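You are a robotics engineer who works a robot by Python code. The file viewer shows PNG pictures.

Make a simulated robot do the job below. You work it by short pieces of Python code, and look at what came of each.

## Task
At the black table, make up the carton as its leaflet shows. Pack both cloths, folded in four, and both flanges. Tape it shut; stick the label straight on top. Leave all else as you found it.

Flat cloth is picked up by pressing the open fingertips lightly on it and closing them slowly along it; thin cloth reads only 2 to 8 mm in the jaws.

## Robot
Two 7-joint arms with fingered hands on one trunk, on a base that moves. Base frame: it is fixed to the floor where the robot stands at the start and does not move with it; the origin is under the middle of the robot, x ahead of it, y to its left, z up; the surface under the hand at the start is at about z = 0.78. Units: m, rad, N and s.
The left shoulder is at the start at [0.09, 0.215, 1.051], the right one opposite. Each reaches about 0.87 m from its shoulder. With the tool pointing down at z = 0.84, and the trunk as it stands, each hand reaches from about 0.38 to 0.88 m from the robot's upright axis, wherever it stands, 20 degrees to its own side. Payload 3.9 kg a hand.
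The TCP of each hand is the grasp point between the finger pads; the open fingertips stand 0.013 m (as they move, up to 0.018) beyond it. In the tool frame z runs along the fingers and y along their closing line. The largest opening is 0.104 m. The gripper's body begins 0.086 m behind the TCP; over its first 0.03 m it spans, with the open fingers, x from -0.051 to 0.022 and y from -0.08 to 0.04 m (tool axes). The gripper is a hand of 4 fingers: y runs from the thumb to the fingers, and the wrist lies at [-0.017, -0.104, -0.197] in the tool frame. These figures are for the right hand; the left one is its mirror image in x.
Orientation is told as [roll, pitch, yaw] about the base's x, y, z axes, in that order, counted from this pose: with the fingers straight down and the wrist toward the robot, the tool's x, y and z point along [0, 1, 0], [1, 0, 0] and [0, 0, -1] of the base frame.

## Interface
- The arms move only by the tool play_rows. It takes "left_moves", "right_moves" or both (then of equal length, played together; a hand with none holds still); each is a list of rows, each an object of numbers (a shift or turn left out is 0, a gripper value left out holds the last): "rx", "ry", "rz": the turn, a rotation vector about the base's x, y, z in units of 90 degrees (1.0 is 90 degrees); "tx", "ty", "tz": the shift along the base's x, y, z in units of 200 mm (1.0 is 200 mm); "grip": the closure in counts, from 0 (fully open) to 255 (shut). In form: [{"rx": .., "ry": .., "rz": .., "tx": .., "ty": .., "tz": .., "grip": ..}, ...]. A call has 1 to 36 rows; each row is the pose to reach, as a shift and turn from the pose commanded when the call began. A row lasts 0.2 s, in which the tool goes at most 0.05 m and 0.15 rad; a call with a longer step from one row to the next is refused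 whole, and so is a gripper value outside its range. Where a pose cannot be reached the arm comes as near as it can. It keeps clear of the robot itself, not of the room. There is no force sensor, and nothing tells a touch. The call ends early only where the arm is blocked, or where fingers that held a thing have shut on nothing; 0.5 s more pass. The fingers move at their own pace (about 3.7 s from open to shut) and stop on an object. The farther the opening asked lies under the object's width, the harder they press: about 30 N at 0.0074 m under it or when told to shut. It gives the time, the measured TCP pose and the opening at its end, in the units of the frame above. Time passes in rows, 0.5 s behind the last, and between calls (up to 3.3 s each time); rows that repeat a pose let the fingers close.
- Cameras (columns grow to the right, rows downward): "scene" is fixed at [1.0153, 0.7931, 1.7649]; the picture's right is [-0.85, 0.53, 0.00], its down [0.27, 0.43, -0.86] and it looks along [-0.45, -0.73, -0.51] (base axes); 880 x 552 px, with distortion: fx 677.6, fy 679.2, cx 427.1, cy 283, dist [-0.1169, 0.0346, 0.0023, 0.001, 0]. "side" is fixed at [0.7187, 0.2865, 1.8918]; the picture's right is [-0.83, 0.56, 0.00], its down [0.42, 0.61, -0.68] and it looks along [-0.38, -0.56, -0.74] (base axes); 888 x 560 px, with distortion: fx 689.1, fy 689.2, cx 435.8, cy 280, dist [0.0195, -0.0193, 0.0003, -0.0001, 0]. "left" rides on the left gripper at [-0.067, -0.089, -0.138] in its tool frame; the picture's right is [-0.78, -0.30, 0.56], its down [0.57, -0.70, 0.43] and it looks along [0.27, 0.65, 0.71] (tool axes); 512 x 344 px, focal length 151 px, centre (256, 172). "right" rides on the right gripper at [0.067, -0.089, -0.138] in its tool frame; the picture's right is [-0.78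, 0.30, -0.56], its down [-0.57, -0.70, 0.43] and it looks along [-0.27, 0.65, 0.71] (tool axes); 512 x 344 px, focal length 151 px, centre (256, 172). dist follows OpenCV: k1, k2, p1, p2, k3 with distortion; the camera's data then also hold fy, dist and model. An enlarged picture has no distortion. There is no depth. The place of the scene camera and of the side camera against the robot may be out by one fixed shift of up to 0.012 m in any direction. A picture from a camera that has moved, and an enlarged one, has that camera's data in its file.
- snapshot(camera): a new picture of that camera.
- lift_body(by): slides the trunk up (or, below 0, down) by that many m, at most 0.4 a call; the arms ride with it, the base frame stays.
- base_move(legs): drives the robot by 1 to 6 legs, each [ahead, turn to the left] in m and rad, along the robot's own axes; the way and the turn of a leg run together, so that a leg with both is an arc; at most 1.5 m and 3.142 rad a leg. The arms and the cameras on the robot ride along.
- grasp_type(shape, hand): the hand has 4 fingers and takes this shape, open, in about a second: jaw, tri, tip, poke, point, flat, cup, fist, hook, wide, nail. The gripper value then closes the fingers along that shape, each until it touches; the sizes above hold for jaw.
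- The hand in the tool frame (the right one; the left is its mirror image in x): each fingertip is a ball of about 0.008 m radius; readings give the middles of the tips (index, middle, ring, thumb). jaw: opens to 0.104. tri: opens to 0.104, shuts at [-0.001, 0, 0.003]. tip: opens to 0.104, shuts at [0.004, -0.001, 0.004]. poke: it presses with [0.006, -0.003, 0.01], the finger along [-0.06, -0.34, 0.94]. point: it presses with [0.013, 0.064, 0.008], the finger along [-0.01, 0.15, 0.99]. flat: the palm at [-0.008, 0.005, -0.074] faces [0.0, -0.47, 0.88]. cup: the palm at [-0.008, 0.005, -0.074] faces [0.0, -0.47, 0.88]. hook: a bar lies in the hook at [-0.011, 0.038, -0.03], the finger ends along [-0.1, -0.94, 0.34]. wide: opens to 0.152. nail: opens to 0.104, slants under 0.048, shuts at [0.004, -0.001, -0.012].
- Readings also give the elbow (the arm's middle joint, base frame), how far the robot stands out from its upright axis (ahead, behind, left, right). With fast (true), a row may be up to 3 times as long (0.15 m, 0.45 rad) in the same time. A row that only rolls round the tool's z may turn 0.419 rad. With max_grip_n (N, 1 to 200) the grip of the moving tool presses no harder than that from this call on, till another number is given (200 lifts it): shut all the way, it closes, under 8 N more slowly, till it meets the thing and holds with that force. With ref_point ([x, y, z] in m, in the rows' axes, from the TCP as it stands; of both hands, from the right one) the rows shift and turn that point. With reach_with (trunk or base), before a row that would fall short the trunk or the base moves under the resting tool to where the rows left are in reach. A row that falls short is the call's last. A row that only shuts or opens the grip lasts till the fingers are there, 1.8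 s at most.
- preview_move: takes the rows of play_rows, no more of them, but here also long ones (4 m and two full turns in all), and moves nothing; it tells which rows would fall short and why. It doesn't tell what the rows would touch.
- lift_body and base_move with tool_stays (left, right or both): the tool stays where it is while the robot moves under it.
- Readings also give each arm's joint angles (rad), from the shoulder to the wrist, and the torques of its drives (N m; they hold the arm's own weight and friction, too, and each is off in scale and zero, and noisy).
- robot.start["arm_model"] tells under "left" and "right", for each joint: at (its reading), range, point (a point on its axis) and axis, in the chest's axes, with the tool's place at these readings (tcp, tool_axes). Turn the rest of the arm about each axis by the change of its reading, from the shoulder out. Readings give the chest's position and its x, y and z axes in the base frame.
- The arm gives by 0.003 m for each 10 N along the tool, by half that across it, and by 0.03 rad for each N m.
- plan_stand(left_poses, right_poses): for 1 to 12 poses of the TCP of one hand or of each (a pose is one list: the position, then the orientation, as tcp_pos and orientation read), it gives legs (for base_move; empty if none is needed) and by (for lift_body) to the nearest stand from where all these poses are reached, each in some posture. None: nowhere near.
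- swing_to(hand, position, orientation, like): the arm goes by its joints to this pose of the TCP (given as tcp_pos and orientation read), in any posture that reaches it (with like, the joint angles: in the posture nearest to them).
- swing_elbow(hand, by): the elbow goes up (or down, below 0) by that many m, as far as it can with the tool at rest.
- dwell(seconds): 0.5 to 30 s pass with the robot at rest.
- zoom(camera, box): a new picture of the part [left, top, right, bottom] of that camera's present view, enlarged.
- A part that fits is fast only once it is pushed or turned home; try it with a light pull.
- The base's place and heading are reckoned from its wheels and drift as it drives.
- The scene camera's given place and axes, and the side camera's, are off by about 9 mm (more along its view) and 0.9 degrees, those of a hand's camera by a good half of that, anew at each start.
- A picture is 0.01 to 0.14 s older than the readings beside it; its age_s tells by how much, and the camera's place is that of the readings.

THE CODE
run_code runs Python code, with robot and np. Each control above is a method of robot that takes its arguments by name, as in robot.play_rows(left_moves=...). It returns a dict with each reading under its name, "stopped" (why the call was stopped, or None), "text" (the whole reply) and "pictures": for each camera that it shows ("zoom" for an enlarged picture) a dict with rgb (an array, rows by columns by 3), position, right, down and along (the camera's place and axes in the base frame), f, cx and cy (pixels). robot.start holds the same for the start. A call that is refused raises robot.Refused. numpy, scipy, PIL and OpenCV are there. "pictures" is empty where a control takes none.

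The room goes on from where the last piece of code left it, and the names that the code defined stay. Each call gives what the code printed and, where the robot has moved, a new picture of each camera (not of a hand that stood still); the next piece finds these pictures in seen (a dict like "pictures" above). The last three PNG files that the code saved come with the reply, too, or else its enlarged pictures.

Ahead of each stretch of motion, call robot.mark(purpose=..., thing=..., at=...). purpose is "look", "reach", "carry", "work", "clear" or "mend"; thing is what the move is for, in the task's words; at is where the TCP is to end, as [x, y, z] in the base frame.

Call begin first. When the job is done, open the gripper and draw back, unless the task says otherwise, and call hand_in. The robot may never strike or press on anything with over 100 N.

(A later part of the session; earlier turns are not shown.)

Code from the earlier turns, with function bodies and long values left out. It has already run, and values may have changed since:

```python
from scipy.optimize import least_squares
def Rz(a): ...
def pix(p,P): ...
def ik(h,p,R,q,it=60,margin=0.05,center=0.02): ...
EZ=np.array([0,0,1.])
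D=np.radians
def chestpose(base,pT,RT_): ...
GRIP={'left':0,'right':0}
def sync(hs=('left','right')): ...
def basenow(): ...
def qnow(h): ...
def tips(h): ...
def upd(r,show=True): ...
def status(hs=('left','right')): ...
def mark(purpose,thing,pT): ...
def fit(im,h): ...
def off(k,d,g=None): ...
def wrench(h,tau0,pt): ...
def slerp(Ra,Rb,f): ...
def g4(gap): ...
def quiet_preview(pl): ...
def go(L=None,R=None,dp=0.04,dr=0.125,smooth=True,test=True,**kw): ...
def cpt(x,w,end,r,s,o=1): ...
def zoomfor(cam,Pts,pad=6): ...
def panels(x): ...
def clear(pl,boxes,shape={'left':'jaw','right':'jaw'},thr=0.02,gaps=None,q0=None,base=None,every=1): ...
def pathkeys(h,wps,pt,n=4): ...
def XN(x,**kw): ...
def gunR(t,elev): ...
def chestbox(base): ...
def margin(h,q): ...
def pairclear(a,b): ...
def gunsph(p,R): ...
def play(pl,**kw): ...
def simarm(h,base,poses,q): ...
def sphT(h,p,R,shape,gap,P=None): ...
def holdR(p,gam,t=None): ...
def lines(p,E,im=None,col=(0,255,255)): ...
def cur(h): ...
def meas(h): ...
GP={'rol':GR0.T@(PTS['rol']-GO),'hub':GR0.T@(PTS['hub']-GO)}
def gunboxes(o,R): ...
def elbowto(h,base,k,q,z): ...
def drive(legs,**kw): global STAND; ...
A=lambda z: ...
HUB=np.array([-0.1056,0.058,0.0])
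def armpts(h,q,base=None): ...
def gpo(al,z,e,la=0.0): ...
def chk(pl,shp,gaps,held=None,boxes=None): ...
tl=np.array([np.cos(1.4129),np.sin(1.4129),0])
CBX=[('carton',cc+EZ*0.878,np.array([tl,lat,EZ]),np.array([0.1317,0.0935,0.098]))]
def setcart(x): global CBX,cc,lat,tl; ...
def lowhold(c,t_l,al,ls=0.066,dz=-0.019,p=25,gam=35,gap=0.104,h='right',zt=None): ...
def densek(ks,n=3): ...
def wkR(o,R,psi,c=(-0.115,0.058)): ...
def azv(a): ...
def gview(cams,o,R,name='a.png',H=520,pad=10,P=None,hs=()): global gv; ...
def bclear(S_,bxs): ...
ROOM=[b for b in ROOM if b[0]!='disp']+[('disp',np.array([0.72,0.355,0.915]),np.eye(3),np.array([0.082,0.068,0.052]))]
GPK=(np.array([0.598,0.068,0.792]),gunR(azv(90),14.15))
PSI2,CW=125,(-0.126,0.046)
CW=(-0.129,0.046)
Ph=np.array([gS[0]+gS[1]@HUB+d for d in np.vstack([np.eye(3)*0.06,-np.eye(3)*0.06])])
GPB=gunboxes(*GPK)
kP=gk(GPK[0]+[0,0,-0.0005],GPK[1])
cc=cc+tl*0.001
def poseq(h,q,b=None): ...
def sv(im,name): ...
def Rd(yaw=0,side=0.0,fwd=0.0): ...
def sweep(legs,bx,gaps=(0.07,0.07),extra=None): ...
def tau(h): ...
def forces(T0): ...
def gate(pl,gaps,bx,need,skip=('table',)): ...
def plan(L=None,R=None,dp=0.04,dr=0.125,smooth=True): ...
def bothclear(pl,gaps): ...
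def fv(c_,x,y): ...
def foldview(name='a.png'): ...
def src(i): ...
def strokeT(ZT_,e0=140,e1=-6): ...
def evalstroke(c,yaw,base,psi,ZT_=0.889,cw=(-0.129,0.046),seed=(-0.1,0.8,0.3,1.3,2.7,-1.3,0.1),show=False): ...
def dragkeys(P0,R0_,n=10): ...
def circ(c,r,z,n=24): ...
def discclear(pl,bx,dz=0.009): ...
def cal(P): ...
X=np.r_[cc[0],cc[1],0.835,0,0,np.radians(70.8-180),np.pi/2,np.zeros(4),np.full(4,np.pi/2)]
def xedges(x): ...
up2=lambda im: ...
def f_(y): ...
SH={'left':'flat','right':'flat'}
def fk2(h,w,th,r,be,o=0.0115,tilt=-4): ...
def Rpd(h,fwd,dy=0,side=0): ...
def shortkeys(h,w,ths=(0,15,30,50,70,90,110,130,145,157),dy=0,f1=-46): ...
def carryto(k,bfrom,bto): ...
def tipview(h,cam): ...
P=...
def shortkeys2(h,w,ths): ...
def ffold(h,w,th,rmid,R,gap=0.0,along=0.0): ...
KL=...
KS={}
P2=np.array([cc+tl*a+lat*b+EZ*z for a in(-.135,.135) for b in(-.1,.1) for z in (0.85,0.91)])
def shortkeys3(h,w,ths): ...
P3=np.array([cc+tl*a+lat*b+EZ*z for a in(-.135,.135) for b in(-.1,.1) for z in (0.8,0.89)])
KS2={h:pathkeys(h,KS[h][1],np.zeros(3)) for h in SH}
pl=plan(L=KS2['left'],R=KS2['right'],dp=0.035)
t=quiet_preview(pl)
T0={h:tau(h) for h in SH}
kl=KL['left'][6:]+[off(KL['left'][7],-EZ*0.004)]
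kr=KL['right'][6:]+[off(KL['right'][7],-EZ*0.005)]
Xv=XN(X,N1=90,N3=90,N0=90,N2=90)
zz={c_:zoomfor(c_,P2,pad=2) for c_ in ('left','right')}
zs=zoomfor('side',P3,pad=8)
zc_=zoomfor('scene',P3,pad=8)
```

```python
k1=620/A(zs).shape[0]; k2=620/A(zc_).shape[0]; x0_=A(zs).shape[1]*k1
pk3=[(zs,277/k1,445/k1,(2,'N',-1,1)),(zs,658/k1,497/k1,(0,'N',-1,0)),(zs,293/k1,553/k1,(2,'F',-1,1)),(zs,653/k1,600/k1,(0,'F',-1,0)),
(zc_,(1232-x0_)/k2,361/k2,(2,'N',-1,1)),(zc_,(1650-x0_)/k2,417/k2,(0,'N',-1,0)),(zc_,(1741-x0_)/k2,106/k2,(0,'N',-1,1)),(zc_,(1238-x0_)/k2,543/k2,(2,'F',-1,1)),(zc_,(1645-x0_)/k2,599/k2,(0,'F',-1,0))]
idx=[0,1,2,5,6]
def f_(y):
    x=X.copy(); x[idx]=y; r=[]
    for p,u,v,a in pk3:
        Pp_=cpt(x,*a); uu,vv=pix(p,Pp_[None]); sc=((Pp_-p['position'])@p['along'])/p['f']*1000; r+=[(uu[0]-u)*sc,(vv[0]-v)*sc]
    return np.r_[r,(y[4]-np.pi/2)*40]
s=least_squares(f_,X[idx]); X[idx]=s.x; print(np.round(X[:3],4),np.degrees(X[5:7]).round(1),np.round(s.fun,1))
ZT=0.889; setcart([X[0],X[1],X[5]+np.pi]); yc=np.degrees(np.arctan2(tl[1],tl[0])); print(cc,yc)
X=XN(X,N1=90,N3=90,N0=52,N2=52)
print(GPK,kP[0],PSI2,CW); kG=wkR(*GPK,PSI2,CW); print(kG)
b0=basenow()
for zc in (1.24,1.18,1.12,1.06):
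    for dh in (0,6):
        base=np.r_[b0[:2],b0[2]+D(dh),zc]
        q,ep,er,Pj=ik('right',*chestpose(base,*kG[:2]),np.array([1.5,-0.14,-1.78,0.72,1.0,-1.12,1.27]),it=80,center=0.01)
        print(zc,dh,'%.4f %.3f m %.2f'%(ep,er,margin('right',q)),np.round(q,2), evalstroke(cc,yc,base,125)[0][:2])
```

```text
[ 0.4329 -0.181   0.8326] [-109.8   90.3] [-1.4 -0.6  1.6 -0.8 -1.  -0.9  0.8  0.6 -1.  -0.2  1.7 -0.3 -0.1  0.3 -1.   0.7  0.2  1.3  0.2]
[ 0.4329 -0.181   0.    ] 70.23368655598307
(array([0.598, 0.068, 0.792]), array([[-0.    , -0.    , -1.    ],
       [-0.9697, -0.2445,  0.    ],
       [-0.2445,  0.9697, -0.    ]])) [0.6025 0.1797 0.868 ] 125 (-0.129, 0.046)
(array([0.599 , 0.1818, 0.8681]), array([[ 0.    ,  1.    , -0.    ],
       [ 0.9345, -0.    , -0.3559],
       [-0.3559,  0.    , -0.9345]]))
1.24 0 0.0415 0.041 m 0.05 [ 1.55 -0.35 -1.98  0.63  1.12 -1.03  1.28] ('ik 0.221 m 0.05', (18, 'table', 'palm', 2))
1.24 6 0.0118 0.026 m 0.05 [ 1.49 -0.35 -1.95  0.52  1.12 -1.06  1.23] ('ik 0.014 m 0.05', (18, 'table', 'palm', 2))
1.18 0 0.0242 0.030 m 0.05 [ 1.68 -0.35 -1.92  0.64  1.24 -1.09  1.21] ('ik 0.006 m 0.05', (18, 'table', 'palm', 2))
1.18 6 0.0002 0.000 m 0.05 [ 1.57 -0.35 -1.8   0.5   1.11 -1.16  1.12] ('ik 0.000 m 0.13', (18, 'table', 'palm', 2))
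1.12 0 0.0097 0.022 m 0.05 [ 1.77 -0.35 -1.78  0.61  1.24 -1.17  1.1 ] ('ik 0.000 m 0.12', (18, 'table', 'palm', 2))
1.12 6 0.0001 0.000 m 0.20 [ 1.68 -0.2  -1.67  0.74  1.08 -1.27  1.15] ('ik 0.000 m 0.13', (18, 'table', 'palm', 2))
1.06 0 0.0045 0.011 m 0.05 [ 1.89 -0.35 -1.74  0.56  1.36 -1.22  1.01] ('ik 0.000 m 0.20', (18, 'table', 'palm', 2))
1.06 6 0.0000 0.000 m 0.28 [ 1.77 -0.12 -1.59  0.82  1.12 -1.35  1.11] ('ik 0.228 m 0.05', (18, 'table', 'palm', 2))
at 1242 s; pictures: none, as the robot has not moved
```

```python
bT=np.r_[b0[:2],b0[2]+D(7),1.12]
def rb(k,bfrom,bto): 
    Rr=Rz(bto[2]-bfrom[2]); return (np.r_[bto[:2],bto[3]]+Rr@(k[0]-np.r_[bfrom[:2],bfrom[3]]),Rr@k[1])
hovT=off(kG,-kG[1][:,2]*0.11); hov0=rb(hovT,bT,b0); print(np.round(hov0[0],3))
waitT=(np.array([0.30,0.46,1.05]),Rd(-25,0,0)); wait0=rb(waitT,bT,b0); print(np.round(wait0[0],3))
upL=off(cur('left'),EZ*0.09); upR=off(cur('right'),EZ*0.09)
Lk=[upL[:2],(upL[0]*0.4+wait0[0]*0.6+EZ*0.02,slerp(upL[1],wait0[1],0.6)),wait0,wait0]
Rk=[upR[:2],(upR[0]+np.array([0,0.03,0.04]),slerp(upR[1],hov0[1],0.35)),(upR[0]*0.45+hov0[0]*0.55+EZ*0.02,slerp(upR[1],hov0[1],0.8)),hov0]
pl=plan(L=[k+(0,) for k in Lk],R=[k+(0,) for k in Rk],dp=0.04)
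gate({h:pl[h][3:] for h in pl},0.104,panels(X)+GPB+list(ROOM),10); print(bothclear(pl,{'left':.104,'right':.104}))
qq={h:simarm(h,b0,[k[:2] for k in pl[h]],qnow(h))[-1][0] for h in pl}
W=lambda g:wkR(*g,PSI2,CW)
seq1=densek([hovT,kG[:2]],3)
gl=[GPK,(GPK[0]+EZ*0.03,gunR(azv(90),19)),(GPK[0]+np.array([-0.02,-0.01,0.12]),gunR(azv(86),38)),gpo(0.13,0.985,58),gpo(0.0,0.99,72),gpo(-0.10,0.98,100),gpo(-0.165,0.93,126),gpo(-0.17,0.85,138),gpo(-0.165,0.827,140)]
gd=densek(gl,4); seq2=[W(g) for g in gd]
rs=simarm('right',bT,seq1+seq2,qq['right'])
SL=sphT('left',*waitT,'jaw',0.104,simarm('left',bT,[waitT],qq['left'])[0][3])
for i,(k,r) in enumerate(zip(seq1+seq2,rs)):
    if i%3==0 or i==len(rs)-1:
        S=sphT('right',*k[:2],'jaw',0.05,r[3]); print(i,'%.3f m %.2f'%(r[1],margin('right',r[0])),np.round(r[0],1),np.round(r[3][3],2),bclear(S,list(ROOM)+panels(X)),'L %.0f'%(pairclear(S,SL)[0]*1000), bclear(gunsph(*gd[i-len(seq1)]),list(ROOM)+panels(X))[:2] if i>=len(seq1) else '')
```

```text
[0.61 0.14 1.09]
[0.342 0.414 1.169]
left n 20 ik 0.020 m 0.05 (64, 'N0', 'f2', 0) [-1.1  1.1  1.5  2.5  2.  -1.3 -0.1]
right n 20 ik 0.001 m 0.05 (48, 'N2', 'f0', 0) [ 1.9 -0.4 -1.7  0.4  1.4 -1.3  0.9]
NOT PLAYED
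(69, 'arm', 'arm', 0)
0 0.001 m 0.05 [ 1.9 -0.4 -1.7  0.4  1.4 -1.3  1. ] [0.23 0.04 1.16] (44, 'disp', 'f0') L 119 
3 0.000 m 0.25 [ 1.8 -0.2 -1.8  0.8  1.2 -1.2  1.2] [ 0.26 -0.02  1.13] (58, 'disp', 'f0') L 160 
6 0.000 m 0.34 [ 1.8 -0.1 -1.7  0.9  1.2 -1.3  1.2] [ 0.27 -0.04  1.15] (64, 'disp', 'f0') L 167 (12, 'table')
9 0.000 m 0.55 [ 1.8  0.1 -1.6  1.2  1.2 -1.3  1.3] [ 0.28 -0.09  1.18] (93, 'disp', 'f0') L 191 (25, 'disp')
12 0.000 m 0.74 [ 1.8  0.5 -1.4  1.5  1.2 -1.3  1.4] [ 0.27 -0.18  1.21] (153, 'disp', 'f0') L 250 (116, 'disp')
15 0.000 m 0.46 [ 1.7  1.  -1.3  2.   1.2 -1.3  1.7] [ 0.2  -0.33  1.23] (150, 'N2', 'f2') L 379 (34, 'N2')
18 0.000 m 0.19 [ 1.5  1.6 -1.1  2.3  1.4 -1.   1.6] [ 0.06 -0.41  1.22] (159, 'N2', 'f2') L 496 (32, 'N0')
21 0.000 m 0.18 [ 1.4  2.1 -1.1  2.3  2.  -0.6  1.1] [-0.08 -0.4   1.24] (152, 'N2', 'f2') L 490 (32, 'N0')
24 0.000 m 0.06 [ 1.8  2.2 -1.8  2.   2.8 -0.7  0.2] [-0.12 -0.39  1.21] (133, 'N2', 'f2') L 485 (24, 'N0')
27 0.010 m 0.05 [ 2.5  2.5 -2.5  1.7  2.8 -1.   0. ] [-0.13 -0.39  1.1 ] (136, 'N2', 'f2') L 480 (9, 'N0')
30 0.057 m 0.05 [ 2.5  2.5 -2.5  1.6  2.8 -1.   0.1] [-0.14 -0.38  1.09] (84, 'white', 'base') L 478 (22, 'W1')
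33 0.093 m 0.05 [ 2.4  2.5 -2.5  1.6  2.8 -1.   0.1] [-0.15 -0.38  1.1 ] (46, 'table', 'palm') L 477 (22, 'W1')
36 0.105 m 0.05 [ 2.3  2.5 -2.5  1.7  2.8 -1.   0.1] [-0.15 -0.38  1.1 ] (24, 'table', 'palm') L 477 (16, 'table')
at 1242 s; pictures: none, as the robot has not moved
```

```python
r_,SR,guns,rr=evalstroke(cc,yc,bT,125,show=True); print(r_)
gl1=[GPK,(GPK[0]+EZ*0.03,gunR(azv(90),19)),(GPK[0]+np.array([-0.02,-0.01,0.12]),gunR(azv(86),38)),gpo(0.13,0.995,58)]
gl2=[gpo(0.13,0.995,58),gpo(0.0,1.0,72),gpo(-0.11,0.995,98),gpo(-0.175,0.94,124),gpo(-0.175,0.85,138),gpo(-0.165,0.827,140)]
rs1=simarm('right',bT,[W(g) for g in densek(gl1,4)],np.array([1.75,-0.15,-1.7,0.8,1.1,-1.27,1.15])); print(np.round(rs1[-1][0],2),rs1[-1][3][3])
for ze in (1.1,1.04,0.98,0.93,0.88):
    q,zz_=elbowto('right',bT,W(gl1[-1]),rs1[-1][0],ze); gd=densek(gl2,4)
    rs=simarm('right',bT,[W(g) for g in gd],q)
    SS_=[sphT('right',*W(g),'jaw',0.05,r[3]) for g,r in zip(gd,rs)]
    print(ze,round(zz_,3),np.round(q,1),'ik %.3f m %.2f'%(max(r[1] for r in rs),min(margin('right',r[0]) for r in rs)),np.round(rs[-1][0],1),min(bclear(S,list(ROOM)+panels(X))+(i,) for i,S in enumerate(SS_)),min(bclear((s[0][:-4],s[1][:-4],s[2][:-4]),chestbox(bT))[0] for s in SS_[::2]),min(bclear(gunsph(*g),panels(X))[:2] for g in gd))
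```

```text
[-0.05  0.77  0.46  1.09  2.5  -1.42  0.03] [-0.05 -0.35  0.92]
[-0.06  0.66  0.54  1.21  2.38 -1.39  0.09] [-0.05 -0.33  0.9 ]
[-0.09  0.63  0.63  1.41  2.32 -1.34  0.26] [-0.06 -0.32  0.9 ]
[-0.19  0.78  0.65  1.75  2.09 -1.21  0.41] [-0.09 -0.35  0.93]
[-0.26  1.09  0.6   2.12  1.74 -1.07  0.72] [-0.1  -0.39  1.  ]
[-0.22  1.26  0.49  2.25  1.55 -1.03  0.93] [-0.08 -0.41  1.04]
[ 0.52  1.58 -0.34  2.39  1.23 -0.98  1.47] [ 0.01 -0.43  1.14]
[ 1.19  0.96 -0.93  2.18  0.93 -1.55  1.64] [ 0.2  -0.34  1.11]
[ 1.56  0.54 -1.29  1.75  0.99 -1.78  1.58] [ 0.27 -0.22  1.16]
[ 1.71  0.03 -1.66  1.13  1.12 -1.85  1.34] [ 0.28 -0.07  1.15]
[ 1.66 -0.04 -1.77  1.06  1.14 -1.76  1.39] [ 0.28 -0.06  1.12]
[ 1.74  0.21 -1.65  1.38  1.17 -1.67  1.57] [ 0.28 -0.11  1.17]
('ik 0.000 m 0.12', (18, 'table', 'palm', 2), (13, 'table'), 160)
[ 1.58  1.21 -1.08  2.17  1.29 -1.31  1.71] [ 0.16   -0.3617  1.2173]
1.1 1.102 [ 1.2  0.9 -0.6  2.1  1.  -1.7  1.6] ik 0.000 m 0.22 [ 0.1  0.5  0.8  1.2  2.1 -1.6  0.2] (24, 'table', 'palm', 20) 176 (17, 'N0')
1.04 1.042 [ 1.1  0.6 -0.4  2.1  0.8 -1.9  1.4] ik 0.000 m 0.15 [ 0.1  0.5  0.9  1.2  2.  -1.6  0.2] (24, 'table', 'palm', 20) 173 (17, 'N0')
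0.98 1.027 [ 1.   0.5 -0.4  2.1  0.7 -1.9  1.4] ik 0.000 m 0.10 [ 0.1  0.5  0.9  1.2  2.  -1.6  0.2] (24, 'table', 'palm', 20) 172 (17, 'N0')
0.93 1.027 [ 1.   0.5 -0.4  2.1  0.7 -1.9  1.4] ik 0.000 m 0.10 [ 0.1  0.5  0.9  1.2  2.  -1.6  0.2] (24, 'table', 'palm', 20) 172 (17, 'N0')
0.88 1.027 [ 1.   0.5 -0.4  2.1  0.7 -1.9  1.4] ik 0.000 m 0.10 [ 0.1  0.5  0.9  1.2  2.  -1.6  0.2] (24, 'table', 'palm', 20) 172 (17, 'N0')
at 1242 s; pictures: none, as the robot has not moved
```

```python
qL0=qnow('left')
SG=[gunsph(*g) for g in guns]
def leftpose(k,gap,seed):
    rs=simarm('left',bT,[k[:2]]*3,np.array(seed,float)); return rs[-1],sphT('left',*k[:2],'jaw',gap,rs[-1][3])
def vs(S): return [min(round(pairclear(S,a)[0]*1000),round(pairclear(S,g)[0]*1000)) for a,g in zip(SR,SG)]
print([round((g[0]-cc)@tl,2) for g in guns])
for gam,p in ((0,90),(25,90),(25,75)):
    R=holdR(p,gam); k=(cc+tl*0.085+EZ*(ZT+0.0015),R); r,S=leftpose(k,0.07,[1.0,1.0,-1.2,1.8,1.0,-0.8,0.6])
    print('H1',gam,p,'%.3f m %.2f'%(r[1],margin('left',r[0])),np.round(r[0],1),np.round(r[3][3],2),vs(S)[::2])
for al,p,gam,gap in ((0.025,25,35,0.06),(0.025,35,35,0.05),(0.0,35,35,0.05),(0.03,35,50,0.05),(0.03,30,20,0.06)):
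    k=lowhold(cc,tl,al,ls=0.066,dz=0,p=p,gam=gam,gap=gap,h='left'); r,S=leftpose(k,gap,[0.2,0.6,-0.3,1.8,0.5,0.3,0.2])
    print('B',al,p,gam,'%.3f m %.2f'%(r[1],margin('left',r[0])),np.round(r[0],1),np.round(r[3][3],2),bclear(S,list(ROOM)),[bclear(tuple(np.array(x)[[n==nm for n in S[2]]] for x in S),CBX)[0] for nm in('th','palm','f0','f1','f2')],vs(S)[::2])
for P_,yaw in (((0.40,0.50,1.05),-15),((0.38,0.55,1.05),0),((0.42,0.55,1.08),-15)):
    k=(np.array(P_),Rd(yaw,0,0)); r,S=leftpose(k,0.1,[1.0,1.0,-1.2,1.8,1.0,-0.8,0.6])
    SGp=sphT('right',*kG[:2],'jaw',0.08,simarm('right',bT,[kG[:2]],np.array([1.75,-0.15,-1.7,0.8,1.1,-1.27,1.15]))[0][3])
    print('wait',P_,'%.3f m %.2f'%(r[1],margin('left',r[0])),np.round(r[0],1),bclear(S,list(ROOM)),round(pairclear(S,SGp)[0]*1000))
```

```text
[np.float64(-0.16), np.float64(-0.15), np.float64(-0.14), np.float64(-0.14), np.float64(-0.14), np.float64(-0.14), np.float64(-0.14), np.float64(-0.13), np.float64(-0.13), np.float64(-0.12), np.float64(-0.1), np.float64(-0.05), np.float64(0.0), np.float64(0.06), np.float64(0.12), np.float64(0.13), np.float64(0.14), np.float64(0.14), np.float64(0.14), np.float64(0.14), np.float64(0.14), np.float64(0.15), np.float64(0.16)]
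H1 0 90 0.000 m 0.54 [ 1.2  0.5 -1.3  1.8  0.7 -1.5  1.4] [0.35 0.3  1.05] [226, 203, 194, 190, 148, 107, 20, -37, -4, -28, -43, -37]
H1 25 90 0.000 m 0.64 [ 1.2  0.6 -1.2  1.9  0.8 -1.2  1. ] [0.35 0.33 1.06] [208, 186, 176, 175, 162, 134, 22, -50, 8, -32, -55, -34]
H1 25 75 0.000 m 0.53 [ 1.   0.6 -1.2  2.   0.4 -1.   1.1] [0.32 0.36 1.02] [212, 190, 177, 177, 164, 137, 27, -35, 16, -20, -45, -10]
B 0.025 25 35 0.000 m 0.50 [-0.2  0.1 -0.9  2.   0.1  0.  -0.2] [0.   0.31 0.83] (41, 'table', 'th') [-1, 33, 0, 0, 2] [174, 154, 140, 139, 128, 107, 34, 58, 80, 82, 104, 117]
B 0.025 35 35 0.000 m 0.44 [-0.2  0.  -0.9  2.1  0.  -0.3 -0.1] [-0.01  0.3   0.83] (56, 'table', 'th') [3, 38, 0, 0, 2] [175, 155, 140, 139, 128, 107, 34, 58, 81, 84, 104, 118]
B 0.0 35 35 0.000 m 0.36 [-0.3 -0.  -0.9  2.  -0.  -0.3 -0.2] [-0.01  0.28  0.84] (56, 'table', 'th') [3, 38, 0, 0, 2] [153, 134, 117, 117, 106, 86, 23, 79, 103, 106, 109, 140]
B 0.03 35 50 0.000 m 0.44 [ 0.1  0.5 -0.9  2.1  0.3 -0.2  0.1] [0.12 0.4  0.85] (56, 'table', 'th') [-2, 22, 0, 0, 2] [184, 163, 149, 149, 138, 117, 36, 49, 72, 78, 79, 102]
B 0.03 30 20 0.000 m 0.15 [-0.6 -0.3 -0.9  2.  -0.1 -0.  -0.4] [-0.1   0.22  0.88] (44, 'table', 'th') [6, 48, 0, 0, 2] [175, 155, 140, 139, 128, 107, 36, 56, 78, 79, 102, 113]
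wait (0.4, 0.5, 1.05) 0.003 m 0.05 [ 1.6  2.5 -1.5  2.3  1.9 -1.   0. ] (138, 'brown', 'f1') 163
wait (0.38, 0.55, 1.05) 0.024 m 0.05 [ 1.7  2.5 -1.6  2.3  1.7 -1.1  0.3] (138, 'brown', 'f1') 226
wait (0.42, 0.55, 1.08) 0.000 m 0.10 [ 1.3  2.5 -1.2  2.1  2.2 -1.  -0.2] (168, 'brown', 'f1') 216
at 1242 s; pictures: none, as the robot has not moved
```

```python
hovT=off(kG,-kG[1][:,2]*0.06+np.array([-0.012,-0.025,0.03])); hov0=rb(hovT,bT,b0)
best=[]
for P_ in ((0.46,0.44,1.0),(0.44,0.47,1.0),(0.40,0.45,0.99),(0.50,0.47,1.02)):
  for yaw,fw in ((-45,15),(-45,30),(-30,30),(-60,20)):
    waitT=(np.array(P_),Rd(yaw,0,fw)); wait0=rb(waitT,bT,b0)
    ks=densek([cur('left'),upL[:2],(upL[0]*0.4+wait0[0]*0.6+np.array([0.03,0,0.0]),slerp(upL[1],wait0[1],0.6)),wait0],5)
    rs=simarm('left',b0,ks,qnow('left')); r,S=leftpose(waitT,0.1,rs[-1][0])
    best.append((round(min(margin('left',x[0]) for x in rs),2),round(max(x[1] for x in rs),3),P_,yaw,fw,np.round(r[0],1).tolist(),bclear(S,list(ROOM))[:2],round(pairclear(S,SGp)[0]*1000)))
for x in sorted(best,reverse=True)[:10]: print(x)
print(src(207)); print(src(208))
```

```text
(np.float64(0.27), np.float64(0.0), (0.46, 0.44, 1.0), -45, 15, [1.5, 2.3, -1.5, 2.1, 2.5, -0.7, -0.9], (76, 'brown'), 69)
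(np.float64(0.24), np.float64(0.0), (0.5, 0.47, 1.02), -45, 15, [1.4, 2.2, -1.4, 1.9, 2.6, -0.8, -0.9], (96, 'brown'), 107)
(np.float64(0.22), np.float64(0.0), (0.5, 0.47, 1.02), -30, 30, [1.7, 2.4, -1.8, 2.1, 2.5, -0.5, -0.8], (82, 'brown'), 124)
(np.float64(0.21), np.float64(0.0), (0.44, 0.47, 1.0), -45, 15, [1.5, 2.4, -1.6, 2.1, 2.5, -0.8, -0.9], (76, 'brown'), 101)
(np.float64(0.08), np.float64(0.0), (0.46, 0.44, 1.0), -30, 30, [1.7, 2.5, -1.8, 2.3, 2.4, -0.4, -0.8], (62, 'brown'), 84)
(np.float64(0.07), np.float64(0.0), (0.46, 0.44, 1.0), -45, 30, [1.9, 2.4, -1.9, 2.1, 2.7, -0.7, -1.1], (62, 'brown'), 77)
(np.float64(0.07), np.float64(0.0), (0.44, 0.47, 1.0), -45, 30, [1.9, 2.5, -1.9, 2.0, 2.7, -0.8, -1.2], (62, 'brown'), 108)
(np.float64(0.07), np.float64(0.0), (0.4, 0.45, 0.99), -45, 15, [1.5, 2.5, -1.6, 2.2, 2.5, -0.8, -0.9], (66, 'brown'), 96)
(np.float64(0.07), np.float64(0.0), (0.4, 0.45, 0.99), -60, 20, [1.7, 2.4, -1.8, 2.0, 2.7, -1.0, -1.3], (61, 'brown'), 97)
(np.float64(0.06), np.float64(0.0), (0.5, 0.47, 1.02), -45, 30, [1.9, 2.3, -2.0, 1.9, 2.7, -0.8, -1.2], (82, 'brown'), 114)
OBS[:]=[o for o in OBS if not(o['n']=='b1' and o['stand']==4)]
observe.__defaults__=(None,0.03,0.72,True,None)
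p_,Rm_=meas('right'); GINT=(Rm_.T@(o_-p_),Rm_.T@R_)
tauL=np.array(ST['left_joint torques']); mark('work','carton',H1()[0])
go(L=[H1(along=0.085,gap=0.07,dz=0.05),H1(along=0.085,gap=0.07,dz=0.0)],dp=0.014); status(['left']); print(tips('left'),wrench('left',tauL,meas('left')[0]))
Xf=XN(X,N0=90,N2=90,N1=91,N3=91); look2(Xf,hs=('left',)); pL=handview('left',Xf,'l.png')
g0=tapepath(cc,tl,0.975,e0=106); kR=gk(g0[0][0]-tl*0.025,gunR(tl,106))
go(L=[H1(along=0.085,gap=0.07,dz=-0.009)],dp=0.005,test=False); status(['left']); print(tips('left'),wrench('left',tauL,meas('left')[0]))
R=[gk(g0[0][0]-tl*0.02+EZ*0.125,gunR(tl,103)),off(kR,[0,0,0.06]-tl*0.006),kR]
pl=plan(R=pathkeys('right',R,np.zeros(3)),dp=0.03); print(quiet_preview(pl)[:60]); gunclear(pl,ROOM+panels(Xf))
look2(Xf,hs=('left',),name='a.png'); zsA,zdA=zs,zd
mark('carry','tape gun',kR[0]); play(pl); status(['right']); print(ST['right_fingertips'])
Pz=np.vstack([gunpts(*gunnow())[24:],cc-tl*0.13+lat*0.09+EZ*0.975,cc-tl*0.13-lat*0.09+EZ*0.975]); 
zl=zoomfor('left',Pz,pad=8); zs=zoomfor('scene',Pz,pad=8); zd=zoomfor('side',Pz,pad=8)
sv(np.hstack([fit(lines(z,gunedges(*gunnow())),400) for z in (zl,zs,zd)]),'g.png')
at 1242 s; pictures: none, as the robot has not moved
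```

```python
waitT=(np.array([0.49,0.47,1.005]),Rd(-45,0,15)); wait0=rb(waitT,bT,b0)
Lk=[off(cur('left'),EZ*0.04)[:2],upL[:2],(upL[0]*0.45+wait0[0]*0.55+np.array([0.03,0,0.01]),slerp(upL[1],wait0[1],0.6)),wait0,wait0]
Rk=[off(cur('right'),EZ*0.04)[:2],upR[:2],(upR[0]+np.array([0,0.03,0.03]),slerp(upR[1],hov0[1],0.35)),(upR[0]*0.45+hov0[0]*0.55+EZ*0.02,slerp(upR[1],hov0[1],0.8)),hov0]
pl=plan(L=pathkeys('left',[k+(0,) for k in Lk],np.zeros(3)),R=pathkeys('right',[k+(0,) for k in Rk],np.zeros(3)),dp=0.04)
clear({h:pl[h] for h in pl},GPB+list(ROOM),shape=SH,thr=0.03)
print([ (i,)+bclear(sphT(h,*k[:2],'flat',0.1),panels(X))[:1] for h in pl for i,k in enumerate(pl[h][:7])])
t=quiet_preview(pl); print(t[:200])
qq={h:simarm(h,b0,[k[:2] for k in pl[h]],qnow(h))[-1][0] for h in pl}
print([(h,round(margin(h,qq[h]),2),bclear(sphT(h,*poseq(h,qq[h],bT),'jaw',0.104,armpts(h,qq[h],bT)),GPB+list(ROOM)+panels(X))) for h in qq])
if t.startswith('every'):
    mark('reach','tape gun',kG[0]); play(pl)
    for h in SH: upd(robot.grasp_type(shape='jaw',hand=h)); GRIP[h]=0
    status()
```

```text
left rows 23 ikerr 0.0000 qend [ 1.49  2.19 -1.57  1.92  2.55 -0.81 -0.93] elbow [0.1069 0.5538 1.3461] wrist [0.4783 0.4961 1.2534]
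right rows 23 ikerr 0.0000 qend [ 1.72 -0.02 -1.44  0.98  0.99 -1.48  1.12] elbow [ 0.2544 -0.091   1.2678] wrist [0.5263 0.146  1.2223]
[(0, -7), (1, 9), (2, 37), (3, 50), (4, 67), (5, 85), (6, 107), (0, -6), (1, 6), (2, 37), (3, 45), (4, 52), (5, 59), (6, 65)]
every row is in reach
left fingertips at the last pose, as now bent (base frame): [[0.645, 0.068, 1.171], [0.674, 0.064, 1.17], [0.699, 0.08, 1.171], [0.611, 0.105, 1.184]]
right fingertips at the las
[('left', np.float64(0.31), (81, 'brown', 'th')), ('right', np.float64(0.38), (13, 'roll', 'f0'))]
t 1249.2 base [-0.057  0.094 -0.285  1.24 ]
left tcp [0.532  0.4011 1.1245] err [0.2 0.6 0.2] mm [-0.1 -0.  -0.3] gap 0.0941 q [ 1.22  2.18 -1.34  1.89  2.68 -0.8  -1.01] tau [6.96, 5.08, 9.06, -0.83, -0.21, 0.76, -0.27]
right tcp [0.5916 0.0995 1.074 ] err [-0.9  0.6  0.5] mm [0.1 0.3 0. ] gap 0.0955 q [ 1.6  -0.07 -1.26  0.94  0.76 -1.57  1.04] tau [17.93, 5.28, 7.46, 0.61, -1.32, -0.03, 0.03]
at 1250 s; pictures: scene, right, left, side
```

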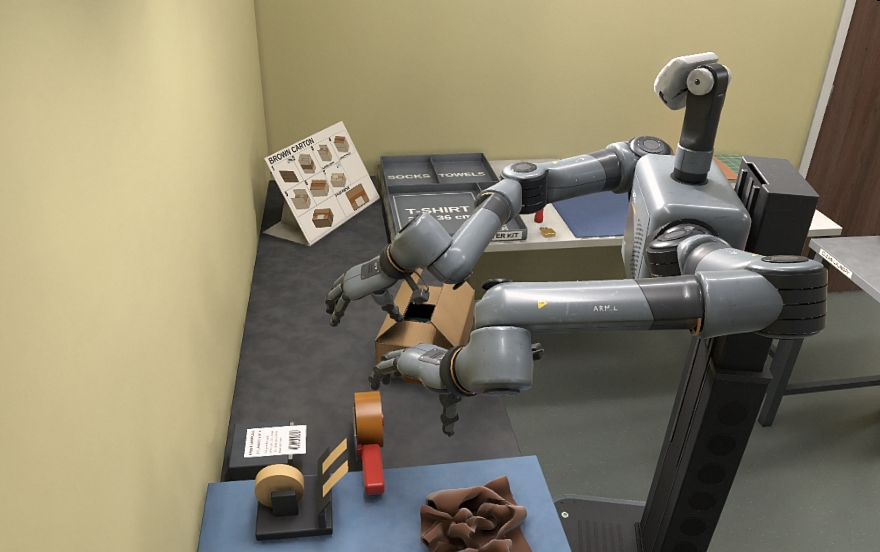

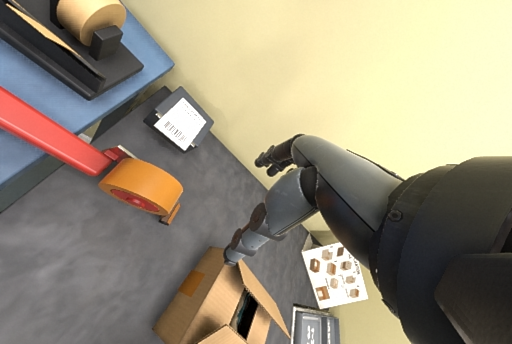

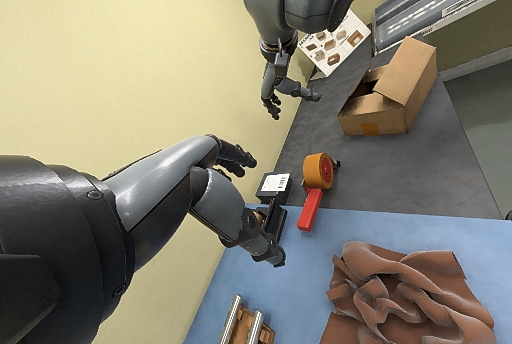

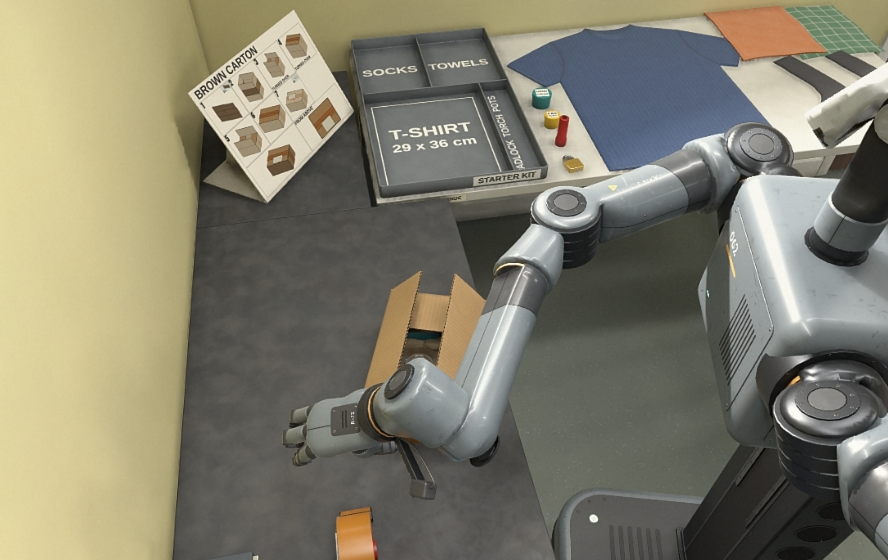

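```python
lg=[[0.0,float(D(7))]]; print(sweep(lg,GPB+list(ROOM)+panels(X),gaps=(0.104,0.104)))
drive(lg); status()
gview(('right','scene'),*GPK,H=600,hs=('right',),name='a.png'); gview(('left','side'),*GPK,H=600,hs=('right',),name='b.png')
```

```text
[(124, 'roll', 'f0', 'right'), (125, 'roll', 'f0', 'right'), (127, 'roll', 'f0', 'right')]
base [-0.057  0.094 -0.16   1.24 ]
t 1253.1 base [-0.057  0.094 -0.16   1.24 ]
left tcp [0.4885 0.4724 1.1245] err [0. 0. 0.] mm [0. 0. 0.] gap 0.0941 q [ 1.21  2.19 -1.34  1.9   2.68 -0.79 -1.  ] tau [7.07, 5.29, 8.68, -0.52, -0.26, 0.8, -0.28]
right tcp [0.586  0.1808 1.0741] err [0. 0. 0.] mm [0. 0. 0.] gap 0.0976 q [ 1.6  -0.07 -1.26  0.94  0.76 -1.56  1.04] tau [18.05, 5.06, 7.29, 0.46, -1.37, 0.02, 0.08]
at 1257 s; pictures: scene, right, left, side, a.png, b.png
```

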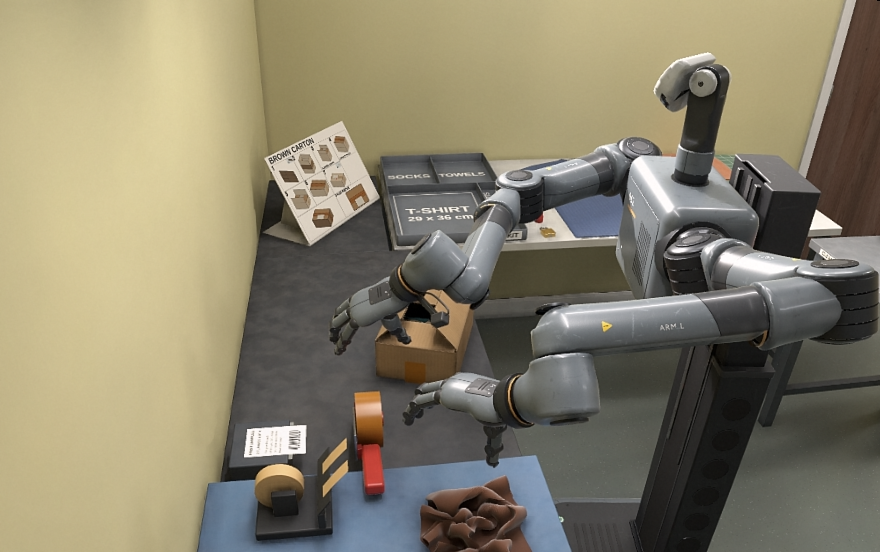

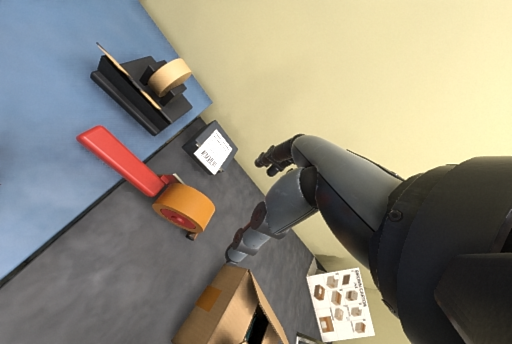

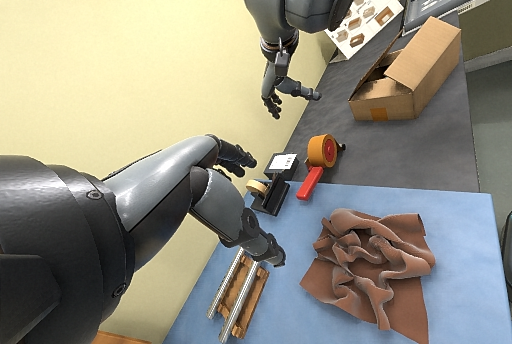

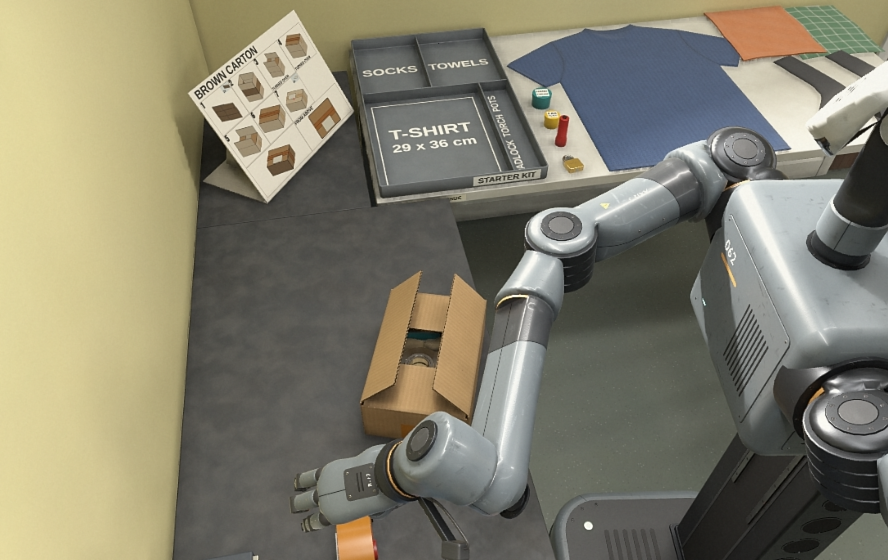

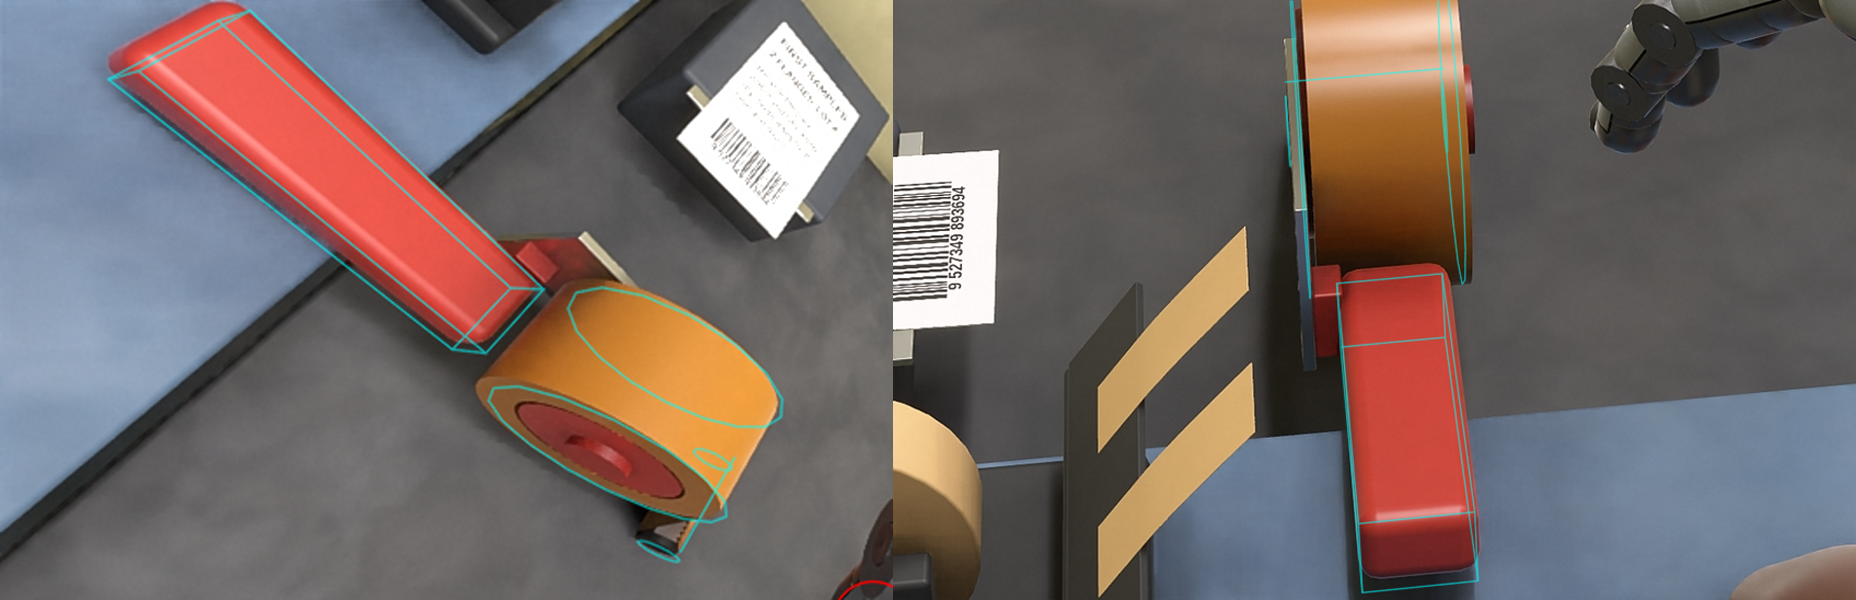

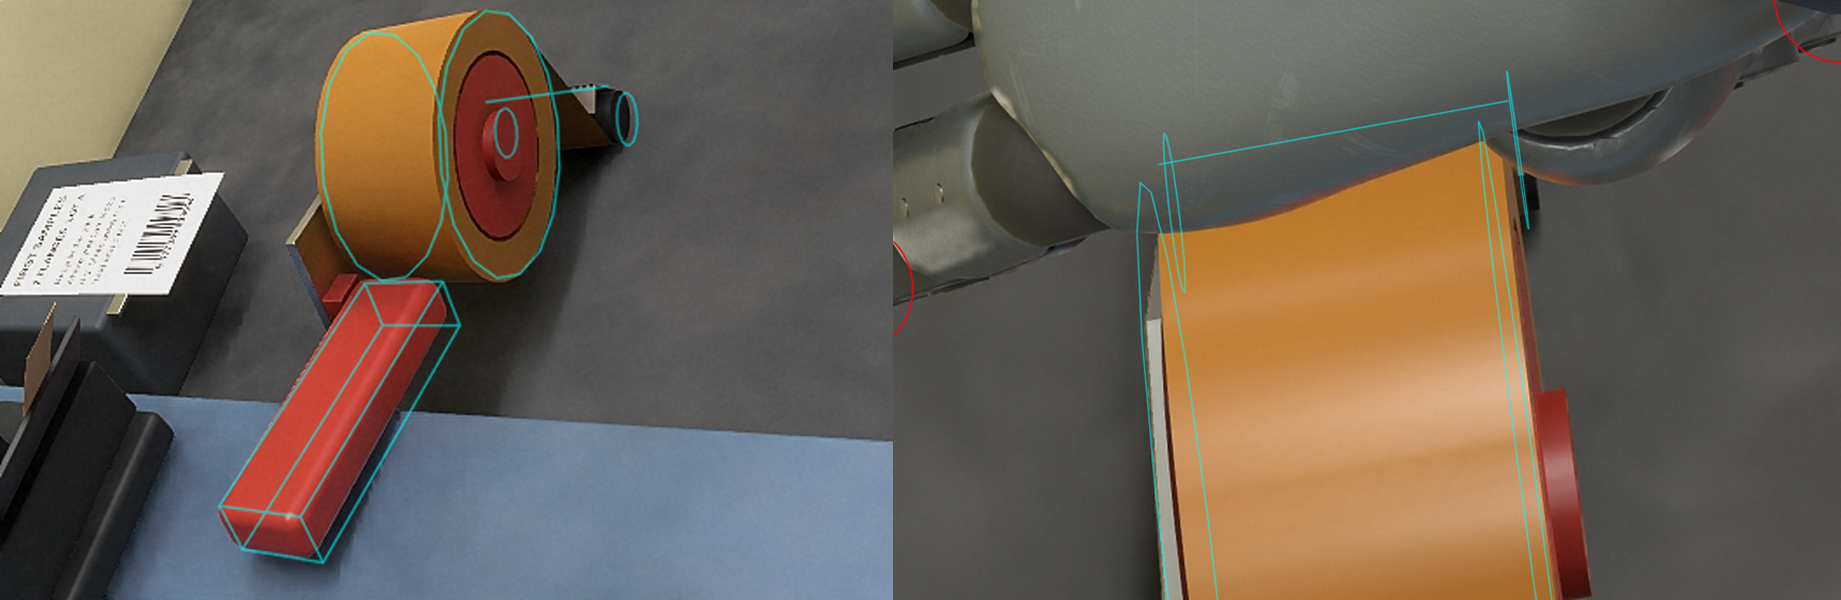

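```python
upd(robot.lift_body(by=-0.12)); sync(); status()
gS=(GPK[0]+np.array([0.0,0.002,0.0005]),GPK[1]); kR=off(wkR(*gS,PSI2,CW),-gS[1][:,2]*0.001)
pl=plan(None,pathkeys('right',[off(kR,-kR[1][:,2]*0.055,g4(0.086)),kR+(g4(0.074),)],np.zeros(3)),dp=0.025)
chk(pl,{'left':'jaw','right':'jaw'},{'left':0.1,'right':0.078},None,list(ROOM)+panels(X)+[b for b in gunboxes(*gS) if b[0]!='roll']); t=quiet_preview(pl); assert t.startswith('every row'),t
mark('reach','tape gun',kR[0]); play(pl); status(('right',)); print(np.round((tips('right')-gS[0])@gS[1],4))
Ph=np.array([gS[0]+gS[1]@HUB+d for d in np.vstack([np.eye(3)*0.06,-np.eye(3)*0.06])])
gview(('right','left'),*gS,H=600,hs=('right',),name='a.png',P=Ph); gview(('scene','side'),*gS,H=600,hs=('right',),name='b.png',P=Ph)
print(HUB,GP)
```

```text
t 1261.4 base [-0.057  0.094 -0.158  1.121]
left tcp [0.4879 0.4728 1.006 ] err [0. 0. 0.] mm [0. 0. 0.] gap 0.0941 q [ 1.23  2.19 -1.35  1.9   2.67 -0.8  -1.  ] tau [5.82, 5.16, 8.87, 0.05, -0.19, 0.96, -0.27]
right tcp [0.5862 0.1813 0.9551] err [0. 0. 0.] mm [0. 0. 0.] gap 0.0976 q [ 1.6  -0.07 -1.25  0.94  0.76 -1.57  1.03] tau [17.46, 4.43, 7.03, 0.68, -1.44, 0.14, 0.12]
right n 6 ik 0.0001 m 0.15 [ 1.6 -0.2 -1.5  0.7  0.8 -1.4  1.1] box [(8, 5, 'plate'), (10, 2, 'plate'), (10, 3, 'plate'), (10, 4, 'plate')]
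arms [101, 86, 80, 83, 94, 101]
Traceback (most recent call last):
  File "code602", line 4, in <module>
    chk(pl,{'left':'jaw','right':'jaw'},{'left':0.1,'right':0.078},None,list(ROOM)+panels(X)+[b for b in gunboxes(*gS) if b[0]!='roll']); t=quiet_preview(pl); assert t.startswith('every row'),t
                                                                                                                                                                      ~~~~~~~~~~~~^^^^^^^^^^^^^
AssertionError: right hand would fall short: row 2, 3, 4 (row 2: the arm would meet the robot's body; short by 0.004 m and 0.0 rad; another posture of the arm reaches the last pose; with reach_with the robot looks for a place from which the rows are in reach)
right fingertips at the last pose, as now bent (base frame): [[0.674, -0.094, 0.862], [0.666, -0.114, 0.869], [0.657, -0.134, 0.881], [0.561, -0.055, 0.868]]
at 1262 s; pictures: scene, right, left, side
```

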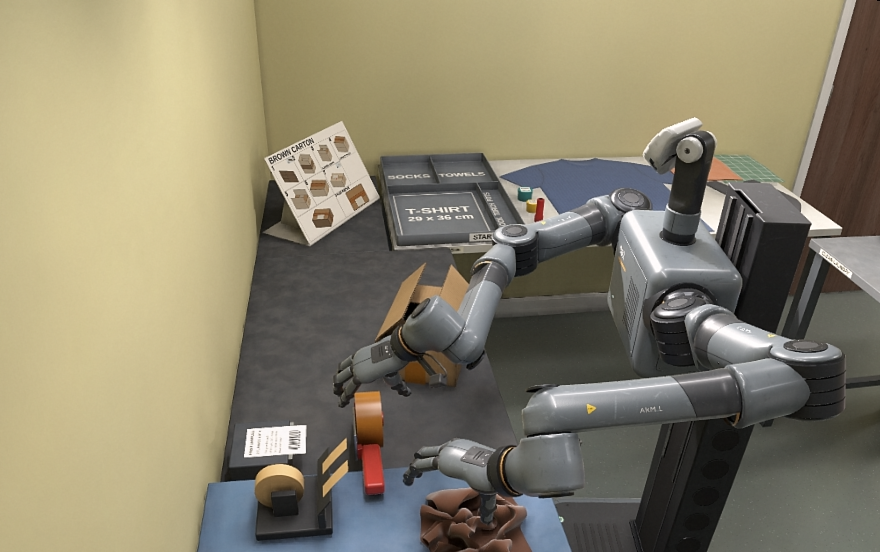

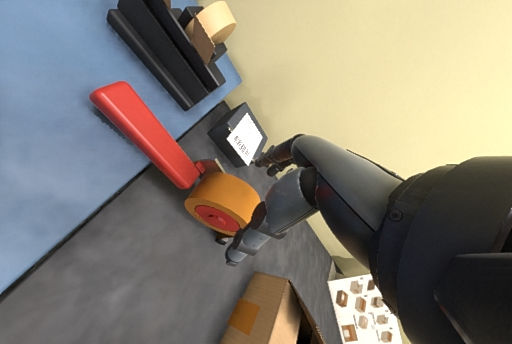

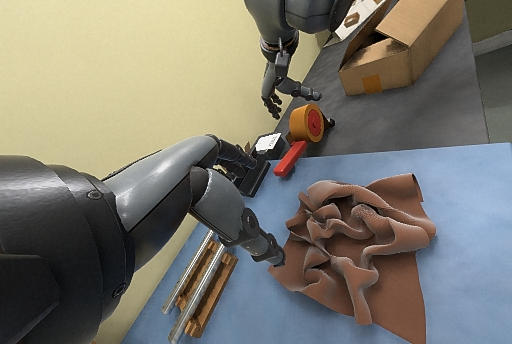

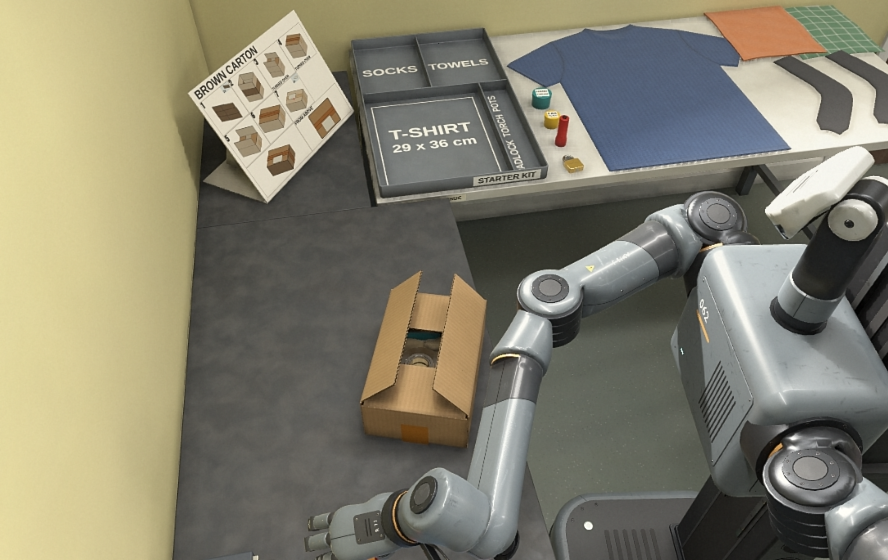

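```python
pl=plan(None,pathkeys('right',[off(kR,EZ*0.05+np.array([-0.002,-0.002,0]),g4(0.088)),kR+(g4(0.074),)],np.zeros(3)),dp=0.022)
chk(pl,{'left':'jaw','right':'jaw'},{'left':0.1,'right':0.078},None,list(ROOM)+panels(X)+gunboxes(*gS)); t=quiet_preview(pl); print(t[:300])
if t.startswith('every row'):
    mark('reach','tape gun',kR[0]); play(pl); status(('right',)); print(np.round((tips('right')-gS[0])@gS[1],4))
    Ph=np.array([gS[0]+gS[1]@HUB+d for d in np.vstack([np.eye(3)*0.06,-np.eye(3)*0.06])])
    gview(('right','left'),*gS,H=600,hs=('right',),name='a.png',P=Ph); gview(('scene','side'),*gS,H=600,hs=('right',),name='b.png',P=Ph)
print(HUB,GP)
```

```text
right n 6 ik 0.0001 m 0.22 [ 1.5 -0.2 -1.5  0.7  0.8 -1.4  1.1] box [(-8, 5, 'roll'), (0, 4, 'roll'), (2, 0, 'roll'), (7, 1, 'roll')]
arms [108, 104, 100, 99, 100, 101]
every row is in reach
right fingertips at the last pose, as now bent (base frame): [[0.674, -0.094, 0.862], [0.666, -0.114, 0.869], [0.657, -0.134, 0.881], [0.561, -0.055, 0.868]]
t 1266.0 base [-0.057  0.093 -0.158  1.12 ]
right tcp [0.6002 0.1829 0.8666] err [ 0.7 -0.3 -0.7] mm [0.1 0.2 0.2] gap 0.0742 q [ 1.66 -0.15 -1.66  0.78  1.06 -1.29  1.16] tau [17.46, 6.31, 6.16, -1.96, -1.34, -0.02, 0.11]
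[[-0.1338  0.0343 -0.0461]
 [-0.1167  0.0465 -0.0471]
 [-0.1002  0.0621 -0.0479]
 [-0.1259  0.0419  0.0427]]
[-0.1056  0.058   0.    ] {'rol': array([0.0001, 0.0003, 0.0277]), 'hub': array([-0.1056,  0.0577,  0.0296]), 'pT': array([-0.179 ,  0.07  , -0.0295]), 'pL': array([-0.1795,  0.0162, -0.0264]), 'rolF': array([ 0.    ,  0.    , -0.0245]), 'blade': array([-0.0119,  0.0266,  0.026 ]), 'tail': array([-0.29  ,  0.0275,  0.    ])}
at 1270 s; pictures: scene, right, side, a.png, b.png
```

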